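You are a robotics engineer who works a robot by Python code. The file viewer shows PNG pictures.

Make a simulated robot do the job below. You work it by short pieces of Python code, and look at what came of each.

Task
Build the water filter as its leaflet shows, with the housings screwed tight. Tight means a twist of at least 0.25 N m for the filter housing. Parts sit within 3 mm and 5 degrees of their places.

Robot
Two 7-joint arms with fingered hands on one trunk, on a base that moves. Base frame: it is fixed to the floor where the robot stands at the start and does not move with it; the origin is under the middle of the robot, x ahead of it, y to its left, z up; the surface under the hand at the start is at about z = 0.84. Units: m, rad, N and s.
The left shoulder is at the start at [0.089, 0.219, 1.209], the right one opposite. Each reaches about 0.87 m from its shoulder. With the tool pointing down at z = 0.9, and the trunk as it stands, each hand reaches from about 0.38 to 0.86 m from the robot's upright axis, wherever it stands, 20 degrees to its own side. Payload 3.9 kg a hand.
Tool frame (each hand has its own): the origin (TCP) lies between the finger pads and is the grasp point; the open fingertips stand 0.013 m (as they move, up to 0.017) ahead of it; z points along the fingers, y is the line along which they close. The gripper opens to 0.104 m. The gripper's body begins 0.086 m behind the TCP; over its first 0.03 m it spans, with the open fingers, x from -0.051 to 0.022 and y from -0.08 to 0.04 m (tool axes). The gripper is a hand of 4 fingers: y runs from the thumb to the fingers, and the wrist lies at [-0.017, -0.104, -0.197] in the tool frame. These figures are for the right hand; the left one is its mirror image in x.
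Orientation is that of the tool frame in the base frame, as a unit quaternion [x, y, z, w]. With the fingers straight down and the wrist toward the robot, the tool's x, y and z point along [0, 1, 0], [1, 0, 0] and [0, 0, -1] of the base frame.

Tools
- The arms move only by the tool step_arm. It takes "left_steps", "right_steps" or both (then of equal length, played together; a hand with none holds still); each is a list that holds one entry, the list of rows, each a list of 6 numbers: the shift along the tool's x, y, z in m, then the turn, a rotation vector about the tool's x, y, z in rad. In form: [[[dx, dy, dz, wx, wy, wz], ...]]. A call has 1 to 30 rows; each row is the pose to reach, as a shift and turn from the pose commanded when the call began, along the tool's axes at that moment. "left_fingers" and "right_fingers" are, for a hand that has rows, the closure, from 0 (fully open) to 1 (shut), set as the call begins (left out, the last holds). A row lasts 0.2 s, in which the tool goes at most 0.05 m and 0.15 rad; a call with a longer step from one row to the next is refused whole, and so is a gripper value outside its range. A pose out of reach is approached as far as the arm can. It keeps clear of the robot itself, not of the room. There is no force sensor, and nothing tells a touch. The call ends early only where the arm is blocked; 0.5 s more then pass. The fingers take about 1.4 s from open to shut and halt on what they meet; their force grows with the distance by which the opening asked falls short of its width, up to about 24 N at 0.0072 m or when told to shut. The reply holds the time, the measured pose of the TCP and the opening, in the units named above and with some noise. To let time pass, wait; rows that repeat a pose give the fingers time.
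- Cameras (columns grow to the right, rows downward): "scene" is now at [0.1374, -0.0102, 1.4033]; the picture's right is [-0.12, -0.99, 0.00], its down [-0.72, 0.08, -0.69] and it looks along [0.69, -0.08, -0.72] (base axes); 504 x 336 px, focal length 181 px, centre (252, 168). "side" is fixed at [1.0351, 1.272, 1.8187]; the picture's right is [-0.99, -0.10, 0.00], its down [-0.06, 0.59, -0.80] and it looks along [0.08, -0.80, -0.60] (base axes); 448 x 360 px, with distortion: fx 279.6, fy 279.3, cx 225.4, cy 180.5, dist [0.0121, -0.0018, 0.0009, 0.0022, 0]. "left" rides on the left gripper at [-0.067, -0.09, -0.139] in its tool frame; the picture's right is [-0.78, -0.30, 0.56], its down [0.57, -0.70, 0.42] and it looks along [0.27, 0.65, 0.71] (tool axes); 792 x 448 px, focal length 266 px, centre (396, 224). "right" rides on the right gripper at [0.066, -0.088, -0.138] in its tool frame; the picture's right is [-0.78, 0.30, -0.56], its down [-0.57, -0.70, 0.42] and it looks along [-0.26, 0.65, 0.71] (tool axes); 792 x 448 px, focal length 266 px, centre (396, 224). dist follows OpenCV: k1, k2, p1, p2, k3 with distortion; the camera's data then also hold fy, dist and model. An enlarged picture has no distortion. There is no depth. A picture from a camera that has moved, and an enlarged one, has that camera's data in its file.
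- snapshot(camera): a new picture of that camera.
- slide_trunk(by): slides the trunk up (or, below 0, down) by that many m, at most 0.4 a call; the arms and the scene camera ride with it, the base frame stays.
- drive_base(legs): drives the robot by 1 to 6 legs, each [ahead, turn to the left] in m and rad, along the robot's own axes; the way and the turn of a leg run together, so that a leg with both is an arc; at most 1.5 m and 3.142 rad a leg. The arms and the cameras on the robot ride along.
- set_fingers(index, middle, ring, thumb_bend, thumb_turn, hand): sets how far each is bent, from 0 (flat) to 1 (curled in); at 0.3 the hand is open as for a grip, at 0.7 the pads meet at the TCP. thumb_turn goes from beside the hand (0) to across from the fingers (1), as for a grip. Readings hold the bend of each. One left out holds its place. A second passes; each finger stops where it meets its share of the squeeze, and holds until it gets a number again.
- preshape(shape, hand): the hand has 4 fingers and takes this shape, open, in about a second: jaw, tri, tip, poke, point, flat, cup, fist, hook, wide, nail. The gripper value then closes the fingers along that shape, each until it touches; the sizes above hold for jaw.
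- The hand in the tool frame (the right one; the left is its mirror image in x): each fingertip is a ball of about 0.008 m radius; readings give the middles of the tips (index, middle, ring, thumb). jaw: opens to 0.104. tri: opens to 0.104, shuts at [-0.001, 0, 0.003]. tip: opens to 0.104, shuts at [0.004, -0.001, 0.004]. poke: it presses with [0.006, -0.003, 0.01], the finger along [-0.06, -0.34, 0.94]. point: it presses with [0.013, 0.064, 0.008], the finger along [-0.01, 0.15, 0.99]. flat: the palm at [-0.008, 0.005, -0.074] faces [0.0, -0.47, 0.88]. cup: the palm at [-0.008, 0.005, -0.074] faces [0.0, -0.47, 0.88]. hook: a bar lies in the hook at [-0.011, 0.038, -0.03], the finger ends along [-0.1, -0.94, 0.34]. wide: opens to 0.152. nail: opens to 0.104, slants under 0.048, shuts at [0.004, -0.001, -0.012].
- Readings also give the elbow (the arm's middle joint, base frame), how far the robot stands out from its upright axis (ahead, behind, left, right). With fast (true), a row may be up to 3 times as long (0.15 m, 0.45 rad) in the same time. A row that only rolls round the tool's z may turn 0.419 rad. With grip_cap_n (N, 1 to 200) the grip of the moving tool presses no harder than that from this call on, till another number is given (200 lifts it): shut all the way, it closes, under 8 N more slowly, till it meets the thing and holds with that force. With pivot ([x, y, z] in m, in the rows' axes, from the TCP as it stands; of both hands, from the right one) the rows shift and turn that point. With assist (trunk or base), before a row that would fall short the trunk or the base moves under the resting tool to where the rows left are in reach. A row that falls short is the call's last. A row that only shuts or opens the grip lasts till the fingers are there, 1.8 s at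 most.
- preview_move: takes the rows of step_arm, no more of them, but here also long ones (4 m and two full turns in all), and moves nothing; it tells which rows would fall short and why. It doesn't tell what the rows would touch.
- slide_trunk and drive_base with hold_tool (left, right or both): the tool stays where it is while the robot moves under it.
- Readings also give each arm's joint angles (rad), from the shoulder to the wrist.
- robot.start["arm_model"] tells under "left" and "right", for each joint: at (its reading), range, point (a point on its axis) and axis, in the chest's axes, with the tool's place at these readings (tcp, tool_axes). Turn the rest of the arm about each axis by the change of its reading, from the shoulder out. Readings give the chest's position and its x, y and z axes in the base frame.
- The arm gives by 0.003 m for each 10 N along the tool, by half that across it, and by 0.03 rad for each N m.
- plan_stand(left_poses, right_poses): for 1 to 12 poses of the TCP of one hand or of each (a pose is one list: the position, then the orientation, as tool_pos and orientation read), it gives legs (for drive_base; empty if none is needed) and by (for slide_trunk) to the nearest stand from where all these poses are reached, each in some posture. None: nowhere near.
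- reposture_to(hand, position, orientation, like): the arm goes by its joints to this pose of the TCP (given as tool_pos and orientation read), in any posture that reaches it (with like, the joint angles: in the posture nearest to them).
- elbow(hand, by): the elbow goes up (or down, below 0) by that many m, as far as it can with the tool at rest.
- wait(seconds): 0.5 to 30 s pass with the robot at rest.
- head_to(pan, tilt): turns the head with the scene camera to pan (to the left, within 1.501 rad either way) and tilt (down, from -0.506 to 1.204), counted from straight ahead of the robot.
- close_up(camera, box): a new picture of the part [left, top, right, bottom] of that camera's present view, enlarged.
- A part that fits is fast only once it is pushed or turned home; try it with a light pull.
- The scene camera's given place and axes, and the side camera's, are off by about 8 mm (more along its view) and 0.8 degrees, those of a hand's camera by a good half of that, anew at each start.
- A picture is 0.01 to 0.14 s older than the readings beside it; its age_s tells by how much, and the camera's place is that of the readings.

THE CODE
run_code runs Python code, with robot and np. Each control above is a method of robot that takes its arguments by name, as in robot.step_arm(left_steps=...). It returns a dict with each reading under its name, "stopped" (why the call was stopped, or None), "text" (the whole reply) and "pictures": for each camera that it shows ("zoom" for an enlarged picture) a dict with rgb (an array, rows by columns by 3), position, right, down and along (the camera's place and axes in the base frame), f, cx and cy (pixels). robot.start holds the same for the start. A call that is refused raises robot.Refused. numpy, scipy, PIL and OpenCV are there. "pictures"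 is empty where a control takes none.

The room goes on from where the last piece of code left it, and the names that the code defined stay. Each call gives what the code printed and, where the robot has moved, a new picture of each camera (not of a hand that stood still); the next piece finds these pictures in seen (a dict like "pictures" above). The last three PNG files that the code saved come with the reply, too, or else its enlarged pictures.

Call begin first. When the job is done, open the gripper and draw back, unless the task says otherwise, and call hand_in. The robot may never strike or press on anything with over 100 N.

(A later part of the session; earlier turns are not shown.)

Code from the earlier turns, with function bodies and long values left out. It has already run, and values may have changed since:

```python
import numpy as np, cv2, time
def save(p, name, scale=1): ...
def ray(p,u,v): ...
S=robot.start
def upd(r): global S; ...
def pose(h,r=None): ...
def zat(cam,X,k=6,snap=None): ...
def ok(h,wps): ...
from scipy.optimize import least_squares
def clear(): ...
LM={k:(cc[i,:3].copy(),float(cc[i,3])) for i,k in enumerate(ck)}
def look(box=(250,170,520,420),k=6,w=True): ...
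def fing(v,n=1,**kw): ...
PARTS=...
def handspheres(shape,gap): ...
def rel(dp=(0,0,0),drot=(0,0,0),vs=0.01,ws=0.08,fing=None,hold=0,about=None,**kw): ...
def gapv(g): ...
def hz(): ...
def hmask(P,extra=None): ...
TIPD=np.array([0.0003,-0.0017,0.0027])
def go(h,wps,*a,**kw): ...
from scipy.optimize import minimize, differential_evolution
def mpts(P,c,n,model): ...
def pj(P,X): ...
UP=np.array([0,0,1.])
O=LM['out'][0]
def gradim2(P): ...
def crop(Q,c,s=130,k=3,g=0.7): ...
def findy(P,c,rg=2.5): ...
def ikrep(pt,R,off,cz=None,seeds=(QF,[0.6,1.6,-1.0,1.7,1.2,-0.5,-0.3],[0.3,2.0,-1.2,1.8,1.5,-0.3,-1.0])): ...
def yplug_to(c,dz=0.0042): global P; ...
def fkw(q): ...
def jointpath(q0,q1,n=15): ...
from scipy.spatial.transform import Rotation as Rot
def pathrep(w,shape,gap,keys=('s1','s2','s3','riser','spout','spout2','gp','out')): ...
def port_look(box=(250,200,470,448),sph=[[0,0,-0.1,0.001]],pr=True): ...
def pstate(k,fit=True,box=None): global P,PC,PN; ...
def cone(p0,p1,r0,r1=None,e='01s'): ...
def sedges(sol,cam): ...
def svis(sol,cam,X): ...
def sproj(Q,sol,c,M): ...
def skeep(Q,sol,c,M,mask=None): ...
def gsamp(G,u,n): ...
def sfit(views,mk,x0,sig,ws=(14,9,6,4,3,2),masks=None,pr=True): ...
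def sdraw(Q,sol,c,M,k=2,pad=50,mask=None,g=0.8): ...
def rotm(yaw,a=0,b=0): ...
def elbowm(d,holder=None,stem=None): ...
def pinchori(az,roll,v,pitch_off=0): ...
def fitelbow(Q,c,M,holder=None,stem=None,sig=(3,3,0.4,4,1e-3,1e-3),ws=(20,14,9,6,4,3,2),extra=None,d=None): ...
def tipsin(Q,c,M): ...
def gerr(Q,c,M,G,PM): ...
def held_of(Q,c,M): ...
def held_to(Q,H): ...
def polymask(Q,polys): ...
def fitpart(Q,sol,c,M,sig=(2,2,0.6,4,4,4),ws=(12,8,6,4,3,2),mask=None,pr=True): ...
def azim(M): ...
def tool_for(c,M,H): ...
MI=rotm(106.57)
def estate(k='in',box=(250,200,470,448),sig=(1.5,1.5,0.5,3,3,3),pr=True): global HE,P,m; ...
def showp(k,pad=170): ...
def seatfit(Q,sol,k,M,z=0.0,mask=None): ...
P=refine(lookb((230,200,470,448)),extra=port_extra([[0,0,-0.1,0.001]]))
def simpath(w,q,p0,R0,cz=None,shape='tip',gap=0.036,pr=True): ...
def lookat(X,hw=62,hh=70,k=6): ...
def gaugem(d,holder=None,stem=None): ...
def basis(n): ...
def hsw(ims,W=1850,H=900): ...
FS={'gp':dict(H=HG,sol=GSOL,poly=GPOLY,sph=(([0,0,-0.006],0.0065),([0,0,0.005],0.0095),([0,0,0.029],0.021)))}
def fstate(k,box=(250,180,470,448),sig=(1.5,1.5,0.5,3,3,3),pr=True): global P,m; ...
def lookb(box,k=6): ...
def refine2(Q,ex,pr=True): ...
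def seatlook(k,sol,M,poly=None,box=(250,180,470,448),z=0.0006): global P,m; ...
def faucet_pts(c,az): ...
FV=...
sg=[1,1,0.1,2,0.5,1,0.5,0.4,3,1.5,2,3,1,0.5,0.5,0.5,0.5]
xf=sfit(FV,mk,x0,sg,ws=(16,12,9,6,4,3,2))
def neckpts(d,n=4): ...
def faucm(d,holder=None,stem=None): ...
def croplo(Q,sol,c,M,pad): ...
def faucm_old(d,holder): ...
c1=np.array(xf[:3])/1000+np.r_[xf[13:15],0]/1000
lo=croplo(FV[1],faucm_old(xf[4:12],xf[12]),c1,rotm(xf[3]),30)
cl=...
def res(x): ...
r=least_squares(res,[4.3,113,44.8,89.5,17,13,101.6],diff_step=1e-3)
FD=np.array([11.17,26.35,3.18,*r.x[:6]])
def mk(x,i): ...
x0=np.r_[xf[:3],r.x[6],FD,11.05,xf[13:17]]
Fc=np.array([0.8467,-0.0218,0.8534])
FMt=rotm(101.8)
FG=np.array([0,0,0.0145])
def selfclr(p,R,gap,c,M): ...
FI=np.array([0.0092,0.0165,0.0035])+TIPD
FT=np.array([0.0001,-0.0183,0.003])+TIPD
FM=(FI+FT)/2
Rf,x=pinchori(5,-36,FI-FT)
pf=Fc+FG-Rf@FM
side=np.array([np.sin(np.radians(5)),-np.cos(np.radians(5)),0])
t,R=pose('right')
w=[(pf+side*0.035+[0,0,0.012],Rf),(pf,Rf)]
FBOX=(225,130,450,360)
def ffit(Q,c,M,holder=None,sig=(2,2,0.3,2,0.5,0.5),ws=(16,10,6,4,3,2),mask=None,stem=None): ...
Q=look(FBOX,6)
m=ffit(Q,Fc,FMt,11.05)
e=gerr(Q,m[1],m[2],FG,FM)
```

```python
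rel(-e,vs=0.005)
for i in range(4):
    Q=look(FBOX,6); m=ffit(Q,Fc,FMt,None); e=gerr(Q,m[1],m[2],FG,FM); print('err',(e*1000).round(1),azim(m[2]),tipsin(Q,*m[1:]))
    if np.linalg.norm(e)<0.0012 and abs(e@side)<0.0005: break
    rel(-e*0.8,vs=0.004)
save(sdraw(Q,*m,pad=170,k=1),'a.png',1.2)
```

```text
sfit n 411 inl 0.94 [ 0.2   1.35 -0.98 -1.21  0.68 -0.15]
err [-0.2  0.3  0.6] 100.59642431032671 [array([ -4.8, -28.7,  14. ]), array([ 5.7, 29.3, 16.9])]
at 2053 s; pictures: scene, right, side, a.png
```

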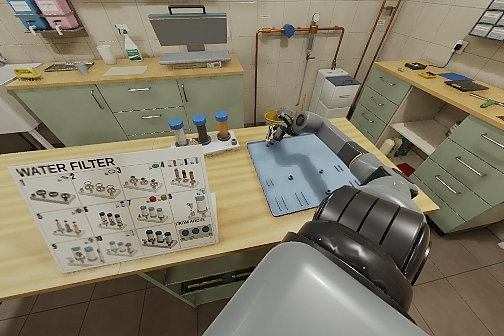

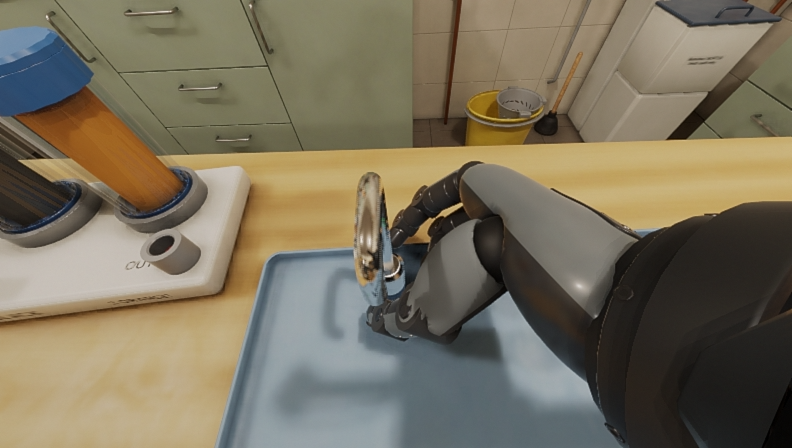

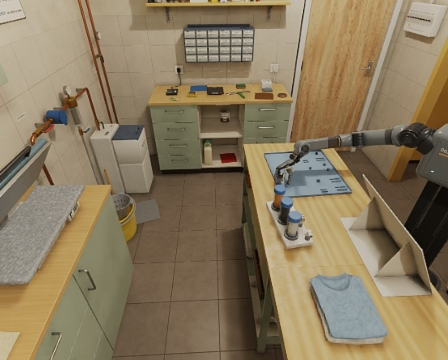

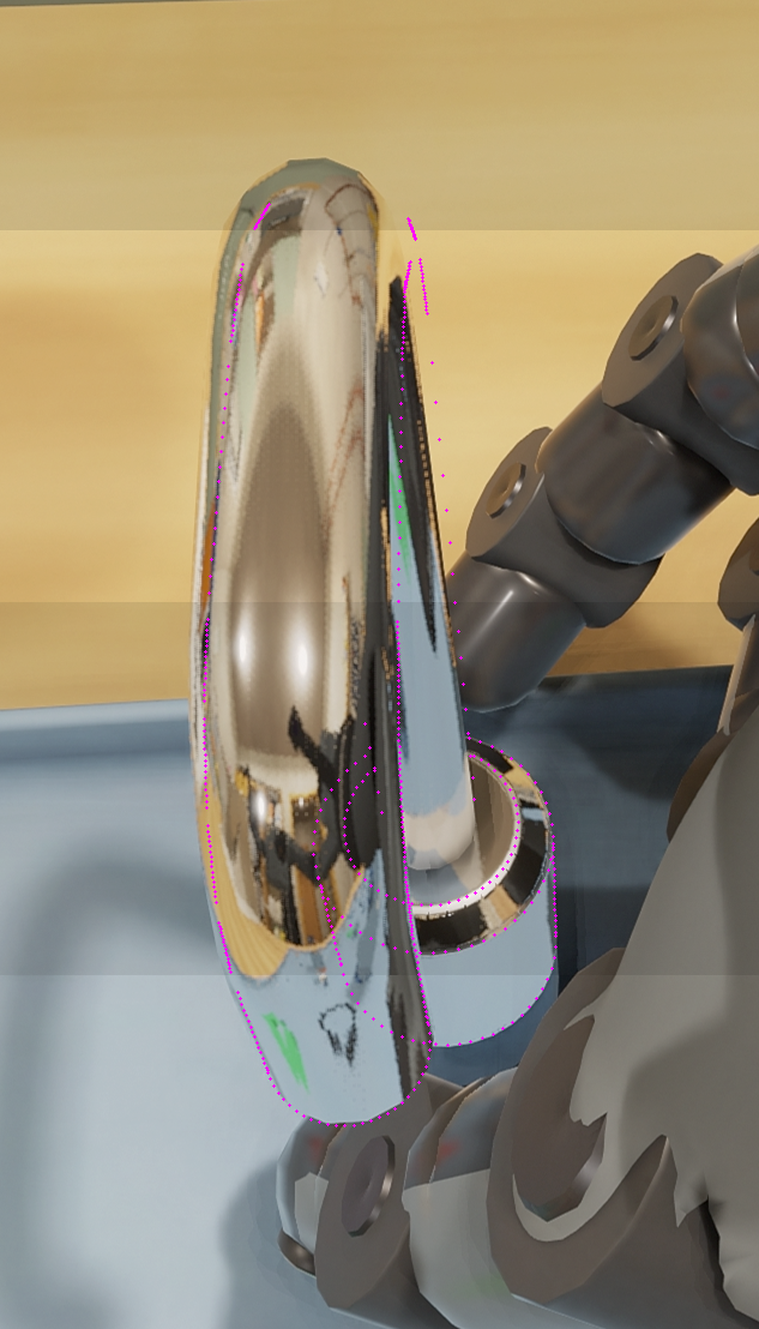

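```python
def svis(sol,cam,X):
    d=cam-X; d/=np.linalg.norm(d,axis=1)[:,None]; Y=X[:,None]+d[:,None]*np.r_[np.arange(0.0004,0.006,0.0004),np.arange(0.006,0.125,0.001)][None,:,None]
    hid=np.zeros(len(X),bool)
    for p0,p1,r0,r1,e in sol:
        n=p1-p0; L=np.linalg.norm(n); n=n/L; s=(Y-p0)@n; rr=np.linalg.norm(Y-p0-s[...,None]*n,axis=2)
        hid|=((s>5e-5)&(s<L-5e-5)&(rr<r0+(r1-r0)*s/L-6e-5)).any(1)
    return ~hid
def outline_pts(Q,sol,c,M,mask):
    """model points in the part frame, flagged where they lie on the outer outline, with the outward side"""
    u,n,X,cam=sproj(Q,sol,c,M); k=skeep(Q,sol,c,M,mask); H,W=Q['rgb'].shape[:2]; sil=np.zeros((H,W),np.uint8)
    for p0,p1,r0,r1,e in sol:
        ax=(p1-p0)/np.linalg.norm(p1-p0); a,b=basis(ax); th=np.linspace(0,2*np.pi,40)[:,None]; ring=np.cos(th)*a+np.sin(th)*b
        cv2.fillConvexPoly(sil,cv2.convexHull(pj(Q,c+np.vstack([p0+r0*ring,p1+r1*ring])@M.T).astype(np.int32)),1)
    def at(v): v=v.astype(int); return sil[np.clip(v[:,1],0,H-1),np.clip(v[:,0],0,W-1)].astype(int)
    sg=at(u-n*6)-at(u+n*6); inner=(at(u-n*6)+at(u+n*6))==2
    _,T=sedges(sol,cam); k&=(sg!=0)|(inner&(X[:,2]<0.0265))
    return X[k],T[k],sg[k]
def ffit2(Q,c,M,rng=(1.5,1.5,0.6,3,2,2),mask=None,sol=None,about=(0,0,0.026),it=45,pr=True):
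    sol=sol or faucm(FD); mask=hmask(Q) if mask is None else mask; G=gradim2(Q); about=np.array(about)
    for rep in range(2):
        X,T,sg=outline_pts(Q,sol,c,M,mask); wt=np.where(X[:,2]<0.0265,2.0,1.0); c0,M0=c,M
        def mk(x):
            Mx=cv2.Rodrigues(np.radians([x[4],x[5],x[3]]))[0]@M0; return c0+M0@about+x[:3]/1000-Mx@about,Mx
        def sc(x):
            cc,Mx=mk(x); Xw=cc+X@Mx.T; u=pj(Q,Xw); t=pj(Q,Xw+T@Mx.T*1e-4)-u; t/=np.linalg.norm(t,axis=1)[:,None]+1e-12; n=np.stack([t[:,1],-t[:,0]],1)
            s=np.array([-2,0,2,7,11,16.]); g=np.tanh(gsamp(G,u[:,None]+(n*np.where(sg==0,1,sg)[:,None])[:,None]*s[None,:,None],n)/1.5)
            v=0.5*g[:,1]+0.5*g[:,:3].max(1)-np.where(sg!=0,g[:,3:].mean(1),0); return -(v*wt).sum()/wt.sum()
        r=differential_evolution(sc,[(-a,a) for a in np.array(rng)*(1 if rep==0 else 0.35)],seed=1,maxiter=it if rep==0 else 25,popsize=12,tol=1e-4,x0=np.zeros(6),polish=False)
        c,M=mk(r.x)
    if pr: print('   neck fit score %.2f n %d'%(-r.fun,len(X)),'c',c,'az %.1f'%azim(M),'tilt',np.degrees(M[:2,2]).round(1))
    return sol,c,M
m=ffit2(Q,Fc+[0.0002,0.0008,0],FMt); a=sdraw(Q,*m,pad=120,k=1); print(tipsin(Q,*m[1:]))
fing(gapv(0.029),2); print(S['right_finger_gap'])
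fing(1.0,3,grip_cap_n=5); print(S['right_finger_gap'])
FBOX=(300,140,450,350)
Q=look(FBOX,6); m=ffit2(Q,m[1],m[2]); print(tipsin(Q,*m[1:]),Q['gap'])
save(hsw([a,sdraw(Q,*m,pad=120,k=1)],H=1200),'a.png')
```

```text
neck fit score 0.79 n 256 c [ 0.8462 -0.0205  0.8529] az 101.6 tilt [0.4 0. ]
[array([ -5.5, -29.2,  13.8]), array([ 6. , 28.7, 16.2])]
0.0275
0.0161
   neck fit score 0.77 n 240 c [ 0.8471 -0.0207  0.8522] az 105.5 tilt [ 0. -0.]
[array([ -1.9, -16.1,  14.3]), array([ 3.1, 18.2, 15.1])] 0.0161
at 2057 s; pictures: scene, right, side, a.png
```

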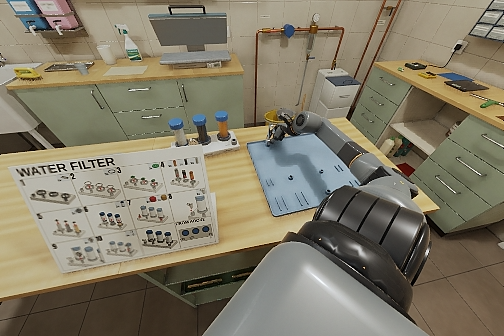

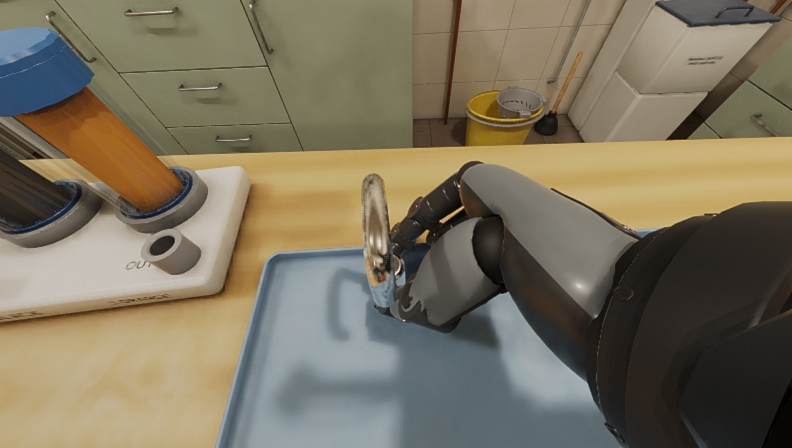

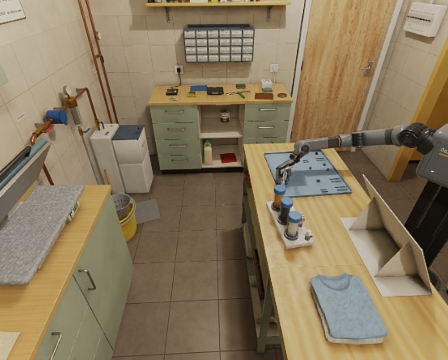

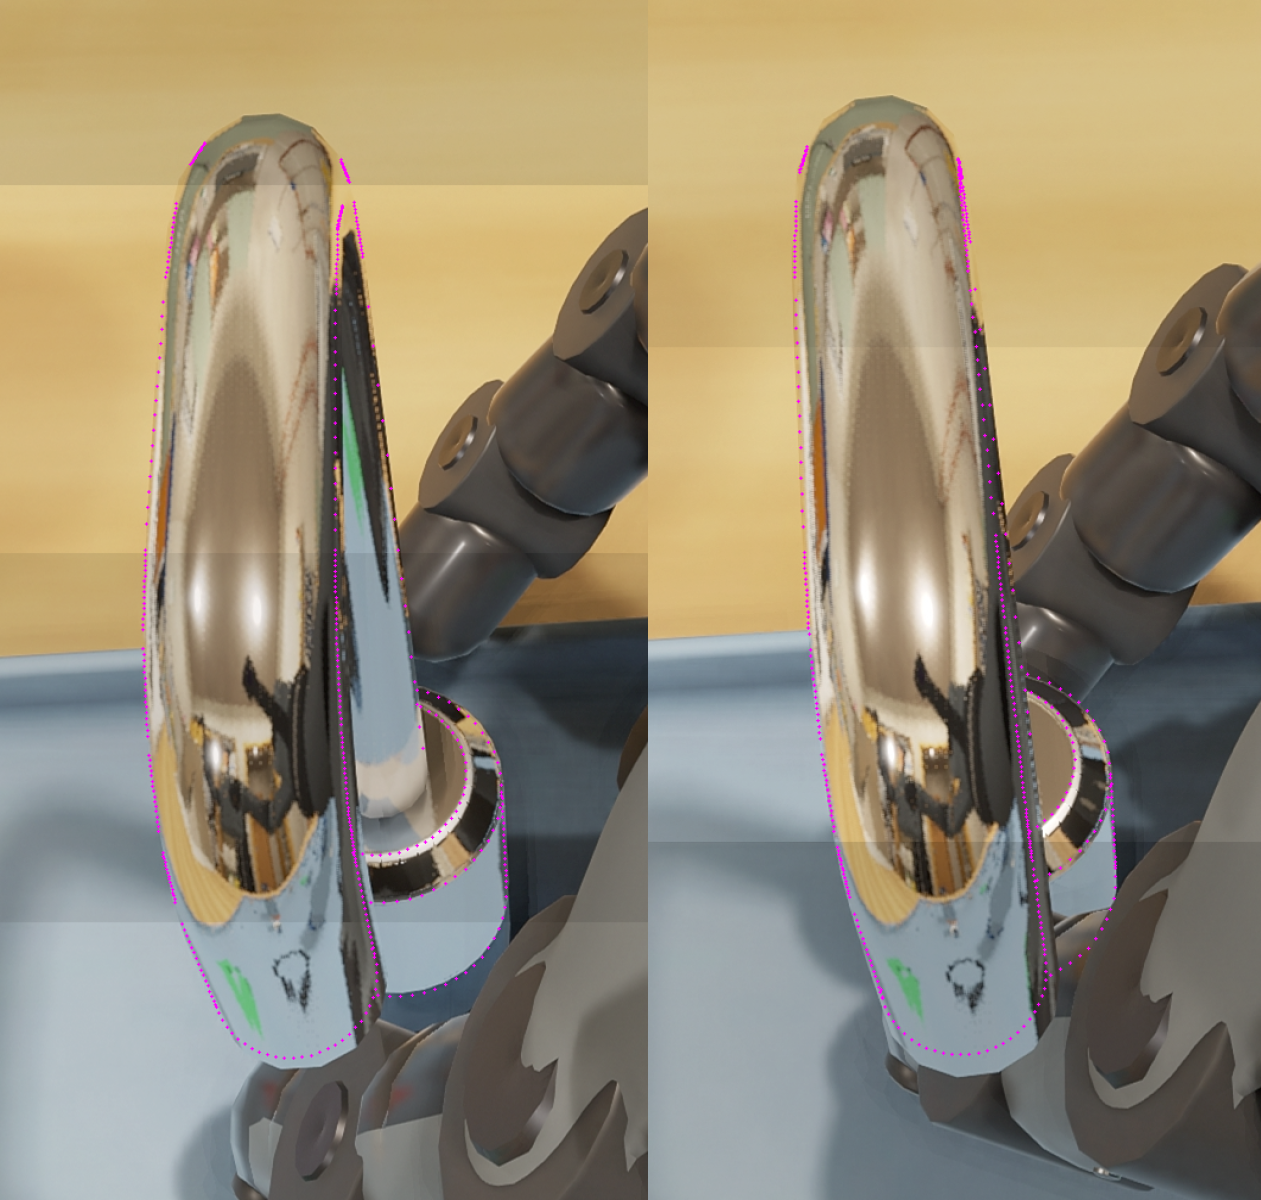

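```python
_outline=outline_pts
def outline_pts(Q,sol,c,M,mask):
    X,T,sg=_outline(Q,sol,c,M,mask); cam=M.T@(np.array(Q['position'])-c); rt=FD[3]/1000
    pts=np.array(neckpts(FD,8)); dense=np.vstack([np.linspace(a,b,12) for a,b in zip(pts[:-1],pts[1:])])
    # rounded apex: the sphere that stands highest in the picture
    uu=pj(Q,c+dense@M.T); dep=(c+dense@M.T-Q['position'])@np.array(Q['along']); p=dense[np.argmin(uu[:,1]-Q['f']*rt/dep)]
    v=p-cam; v/=np.linalg.norm(v); up=-(M.T@np.array(Q['down'])); up-=v*(up@v); up/=np.linalg.norm(up); sd=np.cross(v,up)
    th=np.radians(np.linspace(-35,35,24))[:,None]; Xa=p+rt*(np.cos(th)*up+np.sin(th)*sd); Ta=-np.sin(th)*up+np.cos(th)*sd
    u=pj(Q,c+Xa@M.T); t=pj(Q,c+(Xa+Ta*1e-4)@M.T)-u; n=np.stack([t[:,1],-t[:,0]],1); sa=np.sign(((u-pj(Q,(c+M@p)[None]))*n).sum(1)).astype(int)
    return np.vstack([X,Xa]),np.vstack([T,Ta]),np.r_[sg,sa]
FPOLY=[[(394,287),(402,284),(414,272),(430,245),(792,245),(792,448),(600,448),(396,335)]]
def fdraw(Q,m,pad=100):
    X,T,sg=outline_pts(Q,*m,polymask(Q,FPOLY)); u=pj(Q,m[1]+X@m[2].T); lo=np.maximum(u.min(0)-pad,0).astype(int); hi=(u.max(0)+pad).astype(int); im=Q['rgb'][lo[1]:hi[1],lo[0]:hi[0]].copy()
    for p in u-lo: cv2.circle(im,(int(p[0]),int(p[1])),1,(255,0,255),-1)
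    return im
m=ffit2(Q,m[1],m[2],mask=polymask(Q,FPOLY)); a=fdraw(Q,m); HF=held_of(Q,m[1],m[2]); print(tipsin(Q,*m[1:]))
fing(1.0,2,grip_cap_n=8)
rel([0,0,0.008],vs=0.002); print(hz()[0],S['right_finger_gap'])
Q=look(FBOX,6); m=ffit2(Q,*held_to(Q,HF),mask=polymask(Q,FPOLY)); print(tipsin(Q,*m[1:]),Q['gap'])
save(hsw([a,fdraw(Q,m)],H=1200),'a.png')
```

```text
neck fit score 0.75 n 336 c [ 0.8467 -0.0206  0.8529] az 105.8 tilt [-0.4 -0.3]
[array([ -2.1, -16.6,  13.4]), array([ 3.1, 17.7, 14.5])]
[ 0.848  -0.0287  0.8773] 0.0161
   neck fit score 0.66 n 289 c [ 0.8457 -0.021   0.8616] az 105.9 tilt [-0.7 -1.8]
[array([ -2.3, -17.3,  12.8]), array([ 3. , 17. , 14.1])] 0.0161
at 2060 s; pictures: scene, right, side, a.png
```

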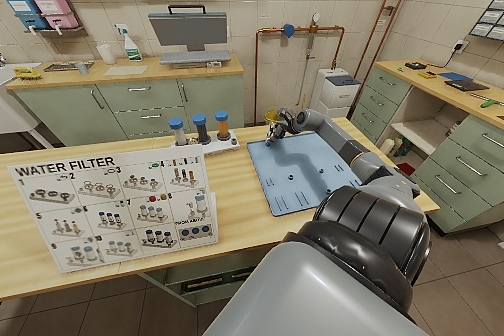

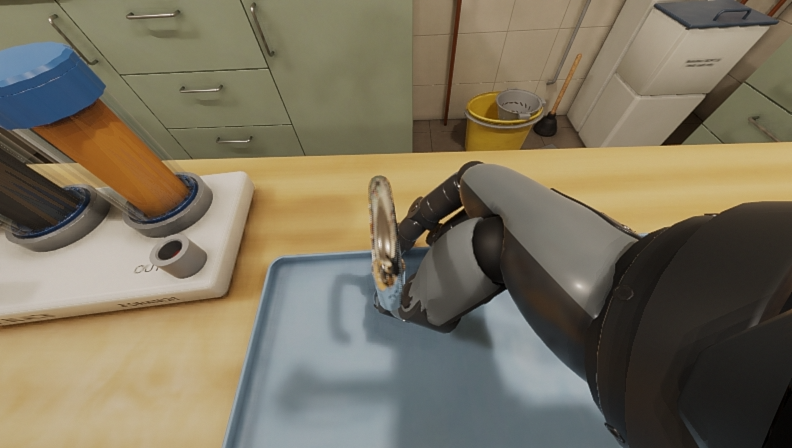

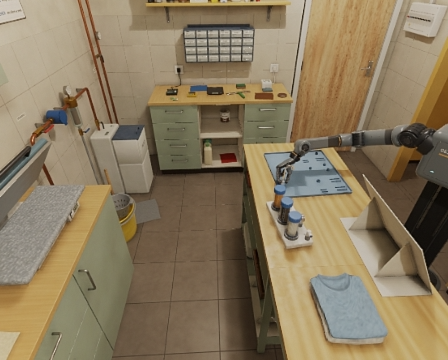

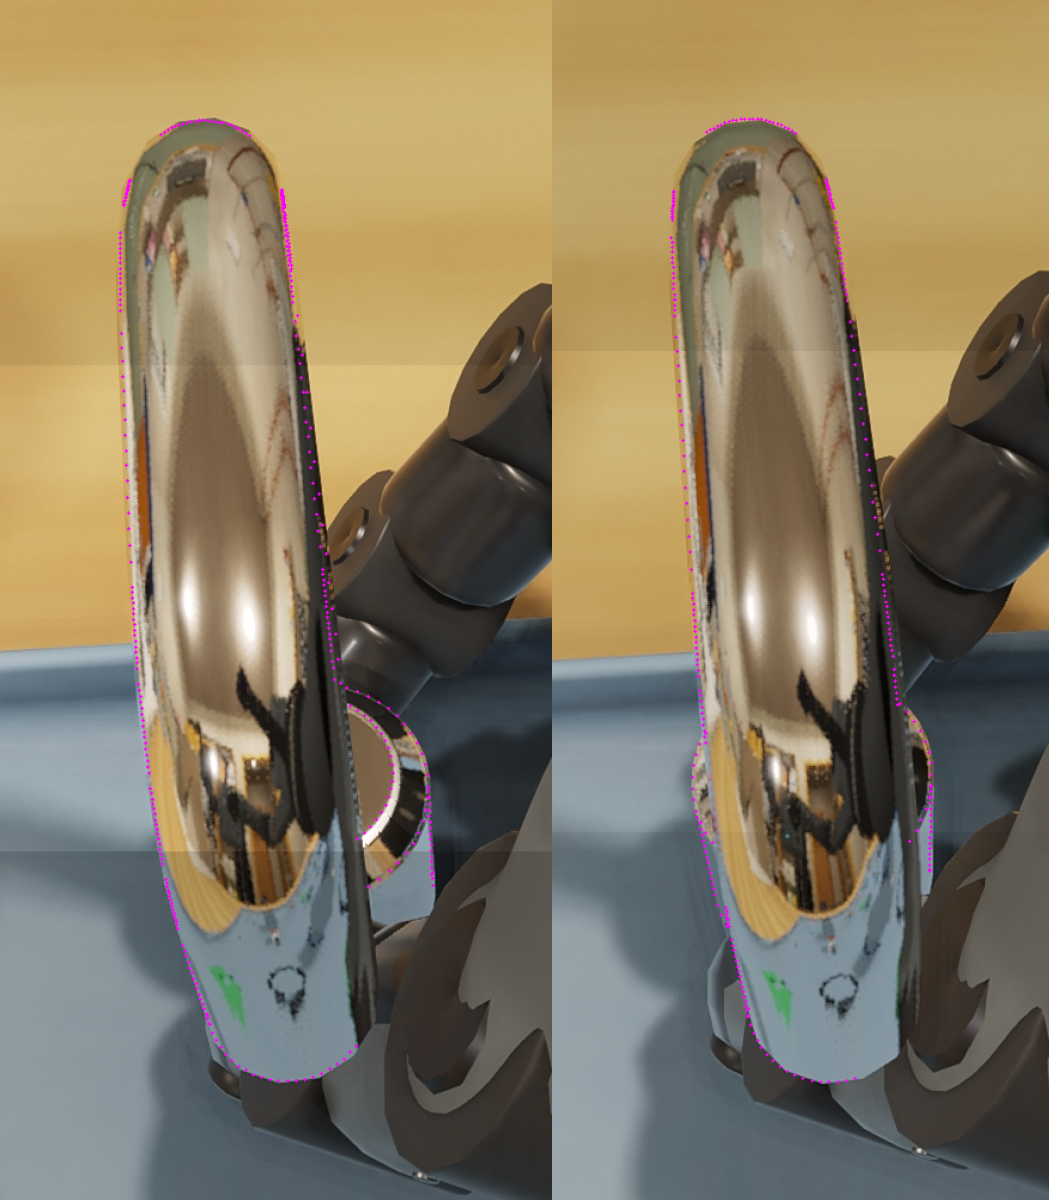

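```python
HF=held_of(Q,m[1],m[2]); rel([0,0,0.008],vs=0.002); print(hz()[0],S['right_finger_gap'])
ims=[]
for i in range(3):
    Q=look(FBOX,6); m=ffit2(Q,*held_to(Q,HF),mask=polymask(Q,FPOLY),rng=(1,1,0.6,3,2,2),it=30); HF=held_of(Q,m[1],m[2]); print(S['time'],tipsin(Q,*m[1:]),Q['gap']); ims.append(fdraw(Q,m))
    if abs(m[2][1,2])>0.09: break
    if i<2: upd(robot.wait(seconds=1.5))
save(hsw(ims,H=1000),'a.png')
```

```text
[ 0.8486 -0.0287  0.8843] 0.0145
   neck fit score 0.78 n 318 c [ 0.846  -0.0207  0.869 ] az 103.3 tilt [-0.5 -1.2]
2062.1 [array([ -1.9, -17.5,  12.5]), array([ 2. , 16.4, 13.7])] 0.0145
   neck fit score 0.79 n 341 c [ 0.8469 -0.0206  0.8687] az 104.4 tilt [-1.5 -1.3]
2064.1 [array([ -2.1, -16.8,  12.5]), array([ 2.4, 17. , 14.3])] 0.0145
   neck fit score 0.81 n 330 c [ 0.8468 -0.0207  0.8685] az 104.4 tilt [-1.5 -1.3]
2066.1 [array([ -2.1, -16.9,  12.7]), array([ 2.4, 16.9, 14.4])] 0.0145
at 2066 s; pictures: scene, right, side, a.png
```

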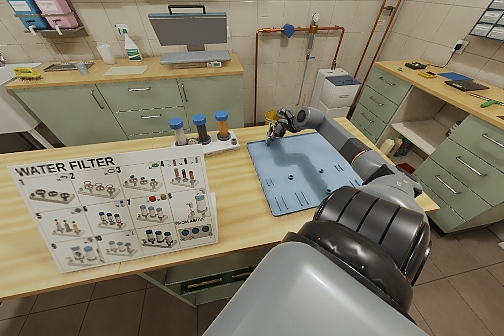

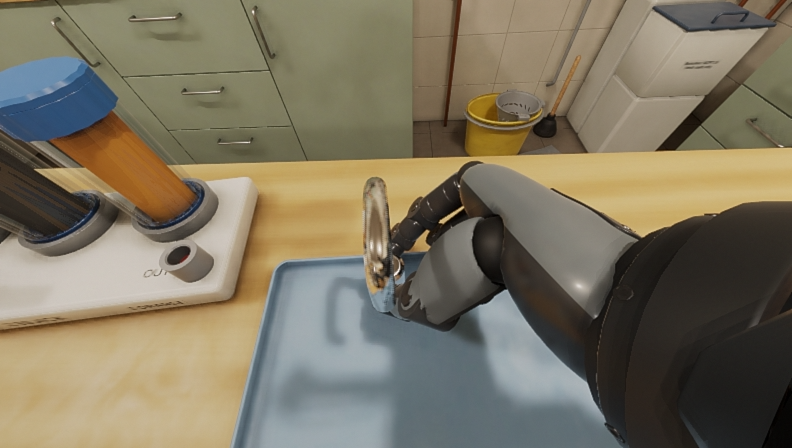

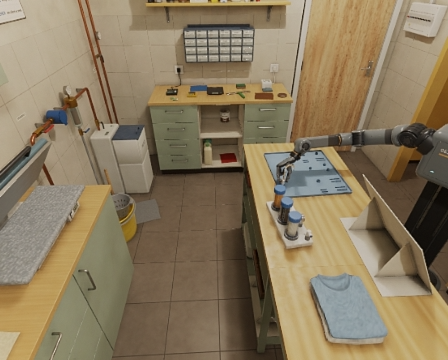

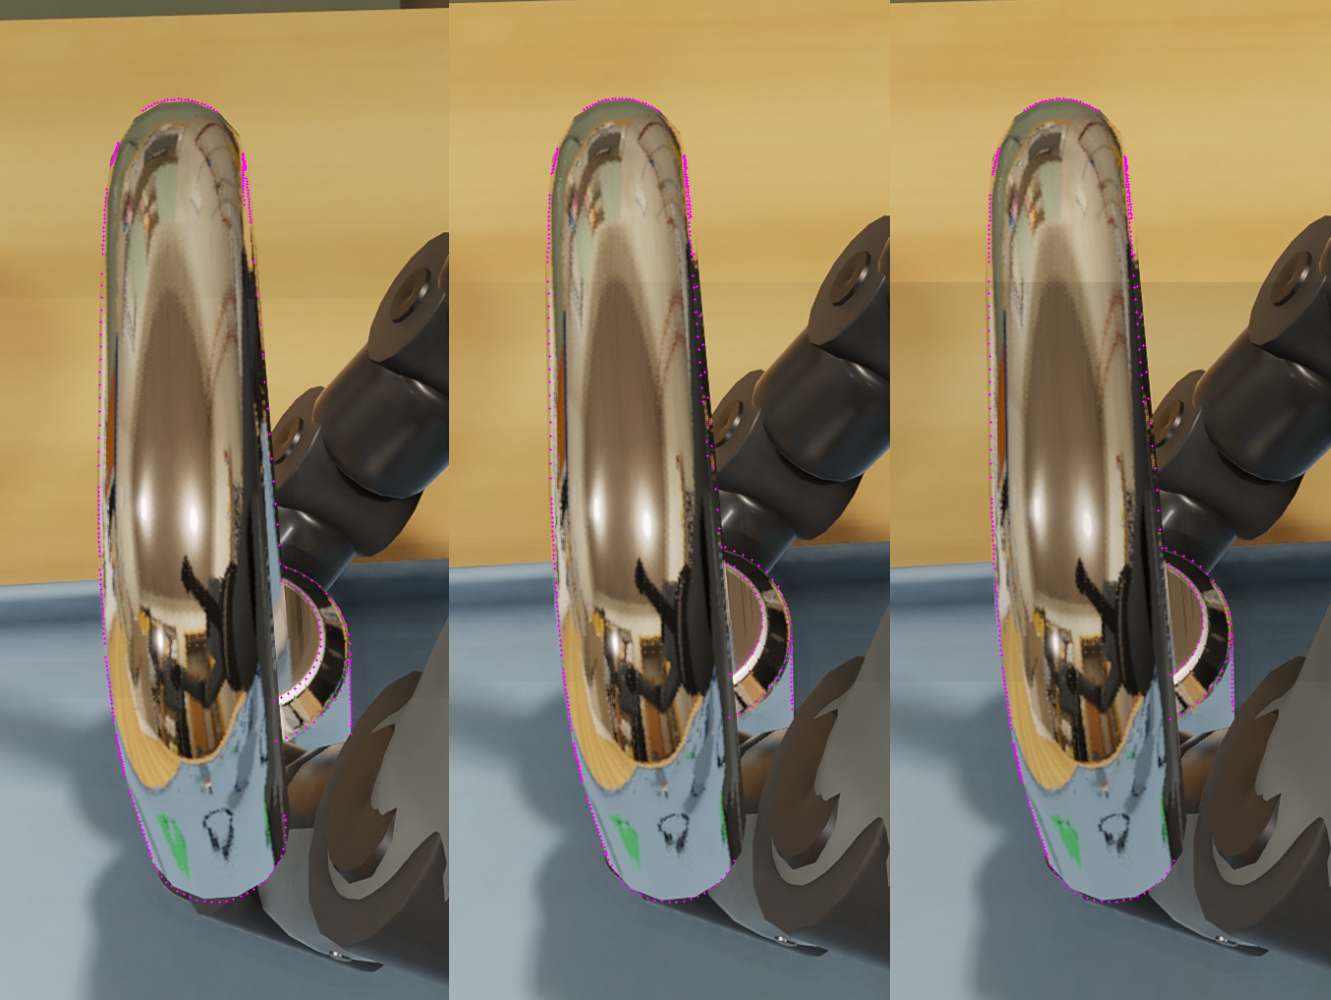

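```python
for k in ('riser','spout','spout2'): PARTS[k]=(2,2,0.01,0.5)
t,R=pose('right'); pF,RF=tool_for(O+[0,0,0.03],MI,HF); print(pF,np.degrees(Rot.from_matrix(RF@R.T).as_rotvec()))
w=[(t+[-0.003,0.004,0.045],R),(pF+[-0.004,-0.07,0.002],RF),(pF+[-0.003,-0.035,0],RF)]
simpath(w+[(pF,RF),(pF-[0,0,0.03],RF)],S['right_joint angles'],t,R,gap=0.02)
if ok('right',w+[(pF,RF),(pF-[0,0,0.03],RF)]):
    go('right',w,vs=0.008,ws=0.03); print(clear())
BIAS=np.array([0,0,0.0])
FS['out']=dict(H=HF,sph=[([0,0,-0.006],0.009),([0,0,0.006],0.013),([0,0,0.02],0.013)]+[(list(p),0.0055) for a,b in zip(neckpts(FD)[:-1],neckpts(FD)[1:]) for p in np.linspace(a,b,max(2,int(np.linalg.norm(b-a)/0.005)))])
def ostate(box=(170,110,450,380),rng=(1,1,0.6,3,2,2),fit=True):
    global P,m
    F=FS['out']; H=F['H']; Q=lookb(box); ex=[[*(H[0]+H[1]@np.array(p)),r] for p,r in F['sph']]
    P=refine2(Q,ex)
    m=ffit2(P,*held_to(P,H),mask=polymask(P,FPOLY),rng=rng,it=30,pr=False) if fit else (faucm(FD),*held_to(P,H)); F['H']=held_of(P,m[1],m[2])
    e=m[1]-O; tip=e-m[2][:,2]*0.0112
    print('   base',(e*1000).round(1),'tip',(tip*1000).round(1),'az %.1f'%azim(m[2]),'tilt',np.degrees(m[2][:2,2]).round(1),'gap',P['gap'],tipsin(P,*m[1:])); return e,tip
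def oshow():
    im=P['rgb'].copy(); X,T,sg=outline_pts(P,*m,polymask(P,FPOLY))
    u=np.vstack([pj(P,m[1]+X@m[2].T)]+[pj(P,mpts(P,LM[k][0],UP,[(LM[k][1],0,-180,176)])[0]) for k in ('out','s3','s2')])
    for v in u: cv2.circle(im,(int(v[0]),int(v[1])),2,(255,0,255),-1)
    return im
e,tip=ostate(); save(oshow(),'a.png',0.85)
```

```text
[0.8391 0.1278 0.932 ] [-1.2927  1.44    2.3045]
[ 0.844 -0.025  0.93 ] [-0.33  1.13  0.48  1.32 -1.68  0.89 -2.59] m 0.33 dq 0.01 leaf 0.372 hand 0.303 clr 165s3 el [ 0.43 -0.27  1.07]
[0.835 0.058 0.934] [-0.17  1.19  0.3   1.39 -1.79  0.91 -2.39] m 0.43 dq 0.02 leaf 0.331 hand 0.245 clr 85s3 el [ 0.46 -0.24  1.08]
[0.836 0.093 0.932] [-0.07  1.2   0.21  1.39 -1.85  0.91 -2.3 ] m 0.62 dq 0.01 leaf 0.306 hand 0.228 clr 51s3 el [ 0.47 -0.23  1.08]
[0.839 0.128 0.932] [ 0.06  1.18  0.12  1.37 -1.92  0.92 -2.23] m 0.71 dq 0.01 leaf 0.282 hand 0.216 clr 18s3 el [ 0.48 -0.21  1.08]
[0.839 0.128 0.902] [ 0.05  1.14  0.09  1.34 -1.94  0.87 -2.26] m 0.74 dq 0.01 leaf 0.282 hand 0.216 clr 18s3 el [ 0.48 -0.2   1.07]
right at [0.8372 0.0929 0.9323] err mm [1.1 0.1 0.3] deg [-0.1   0.16 -0.33] gap 0.0145 t 2071.0
elbow [ 0.47  -0.228  1.082] leaf 0.306 q [-0.066, 1.199, 0.211, 1.389, -1.857, 0.909, -2.295]
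pose inl 0.94 [ 0.9 -1.9 -0.7]
   base [ -0.8 -37.2  29.4] tip [ -0.8 -37.2  18.2] az 106.0 tilt [0.2 0.1] gap 0.0145 [array([ -2. , -17.3,  12.5]), array([ 2.4, 16.5, 14.2])]
at 2071 s; pictures: scene, right, side, a.png
```

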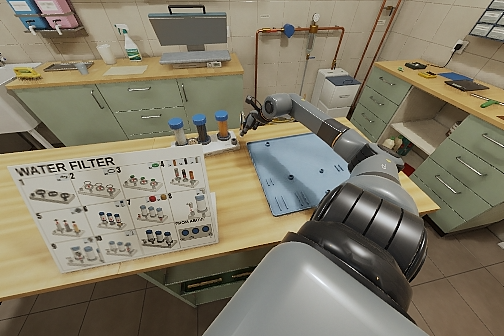

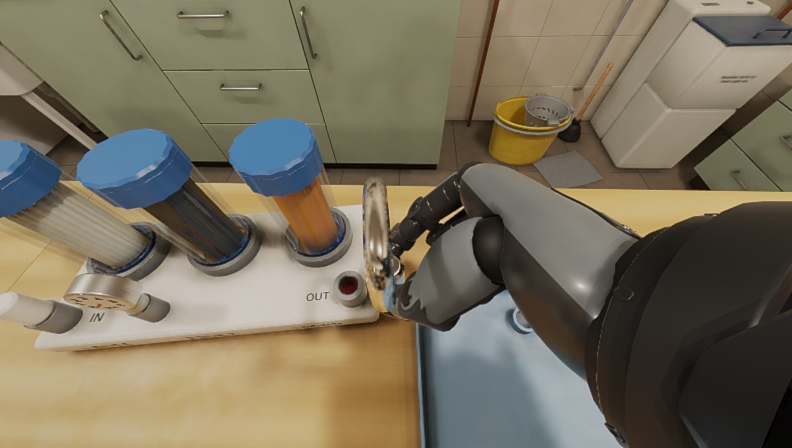

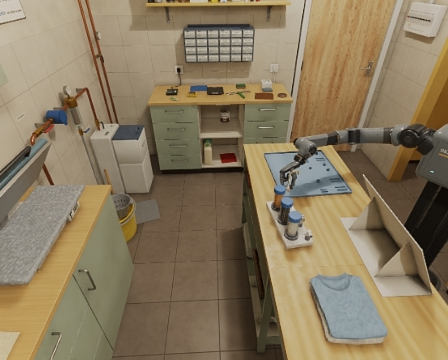

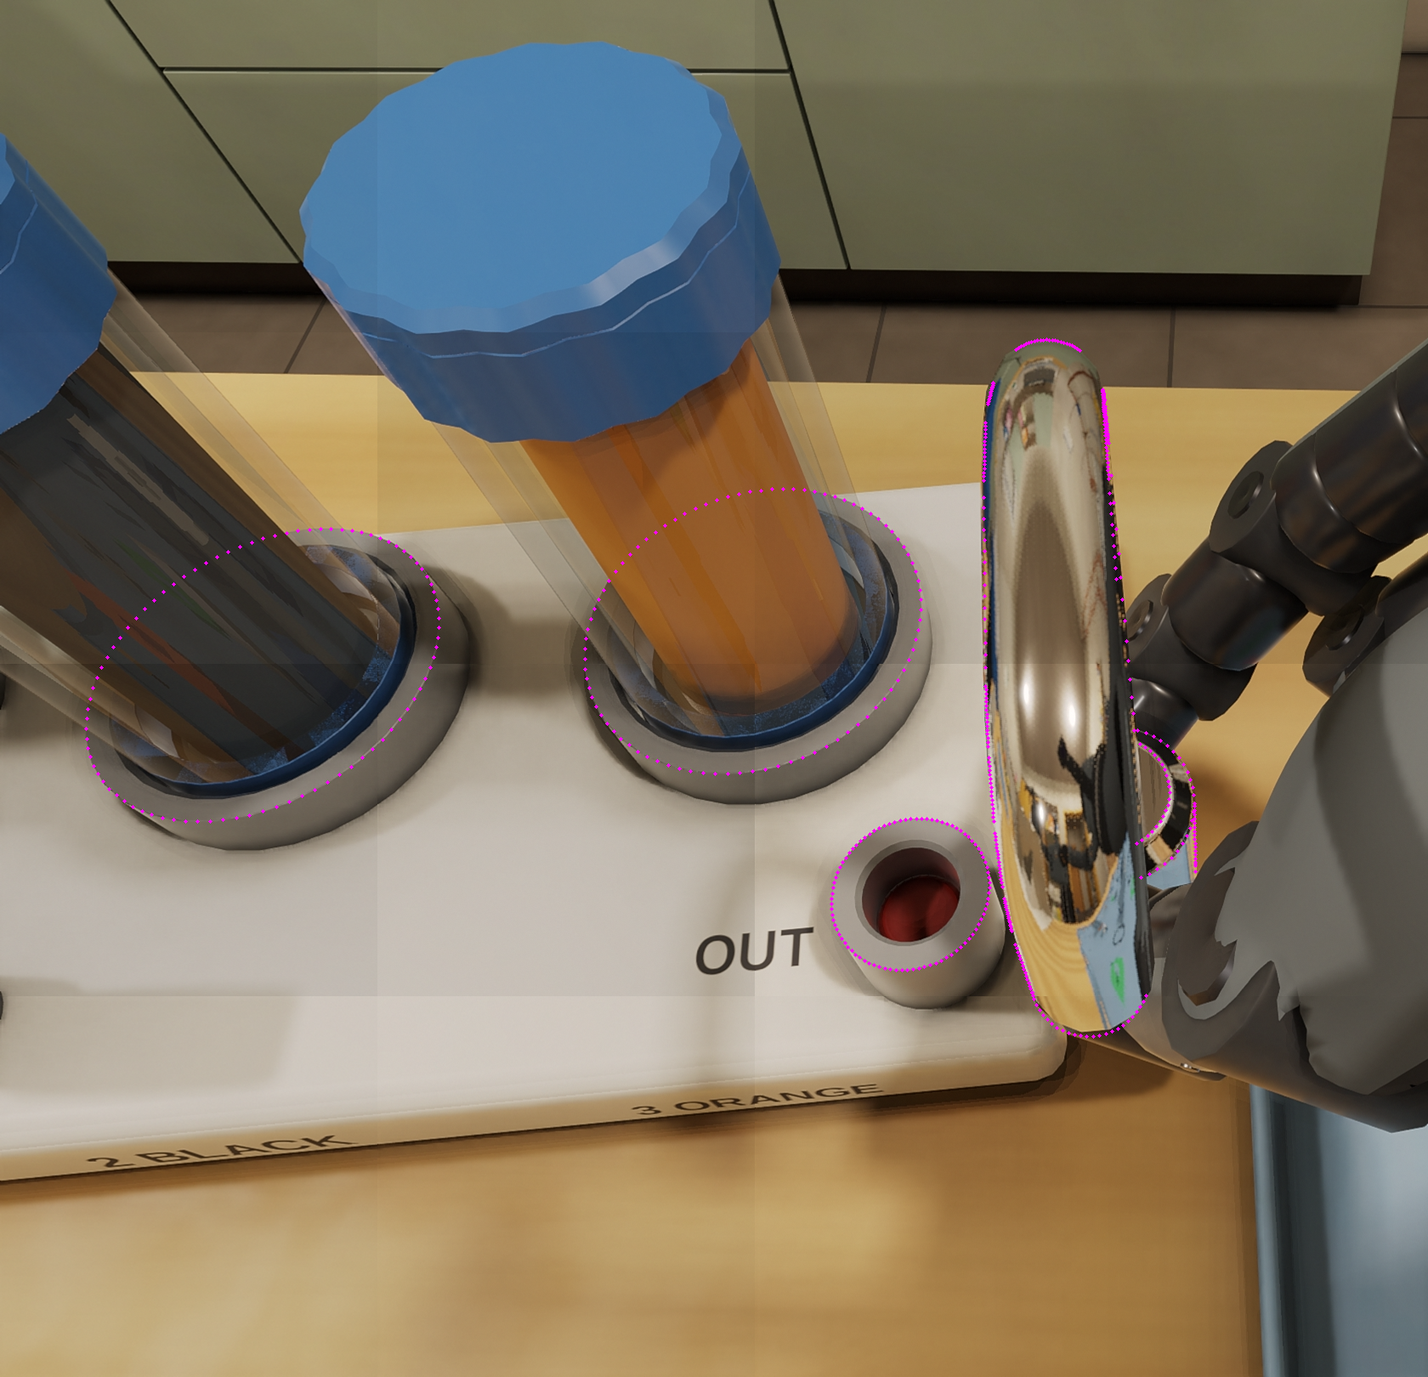

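```python
BIAS=np.array([0.0009,-0.0019,-0.0007])
rel([-tip[0],-tip[1],0.008-tip[2]],[0,0,0.5],vs=0.005,about=m[1]); e,tip=ostate()
for i in range(5):
    rel([-tip[0]*0.8,-tip[1]*0.8,0.003-tip[2]],vs=0.003); e,tip=ostate()
    if np.linalg.norm(tip[:2])<0.0006: break
save(oshow(),'a.png',0.8)
zs=zat('side',O+[0,0,0.02],6); zc=zat('scene',O+[-0.01,0,0.05],6)
save(hsw([cv2.resize(zs['rgb'],None,fx=2,fy=2,interpolation=cv2.INTER_CUBIC),cv2.resize(zc['rgb'],None,fx=2,fy=2,interpolation=cv2.INTER_CUBIC)],H=720),'b.png')
```

```text
pose inl 0.93 [-0.5 -0.  -0.1]
   base [ 0.  -0.  19.2] tip [ 0.  -0.1  8. ] az 106.7 tilt [0.  0.1] gap 0.0145 [array([ -1.9, -17. ,  12.5]), array([ 2.5, 16.8, 14.2])]
pose inl 0.94 [-0.1  0.6  0.6]
   base [-1.2  0.3 14.1] tip [-1.2  0.2  2.9] az 106.9 tilt [0.5 0.2] gap 0.0145 [array([ -2.1, -17.8,  12.5]), array([ 2.4, 16. , 14. ])]
pose inl 0.96 [-0.6 -0.4  0.1]
   base [ 1.4  0.5 14.2] tip [1.4 0.5 3. ] az 106.8 tilt [0. 0.] gap 0.0145 [array([ -2.1, -16.8,  12.5]), array([ 2.4, 17. , 14.3])]
pose inl 0.95 [-0.2 -0.2 -0.1]
   base [ 0.2  0.5 15. ] tip [0.1 0.5 3.8] az 106.8 tilt [0.2 0.1] gap 0.0145 [array([ -2.1, -17.2,  12.4]), array([ 2.4, 16.5, 14.1])]
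at 2077 s; pictures: scene, right, side, a.png, b.png
```

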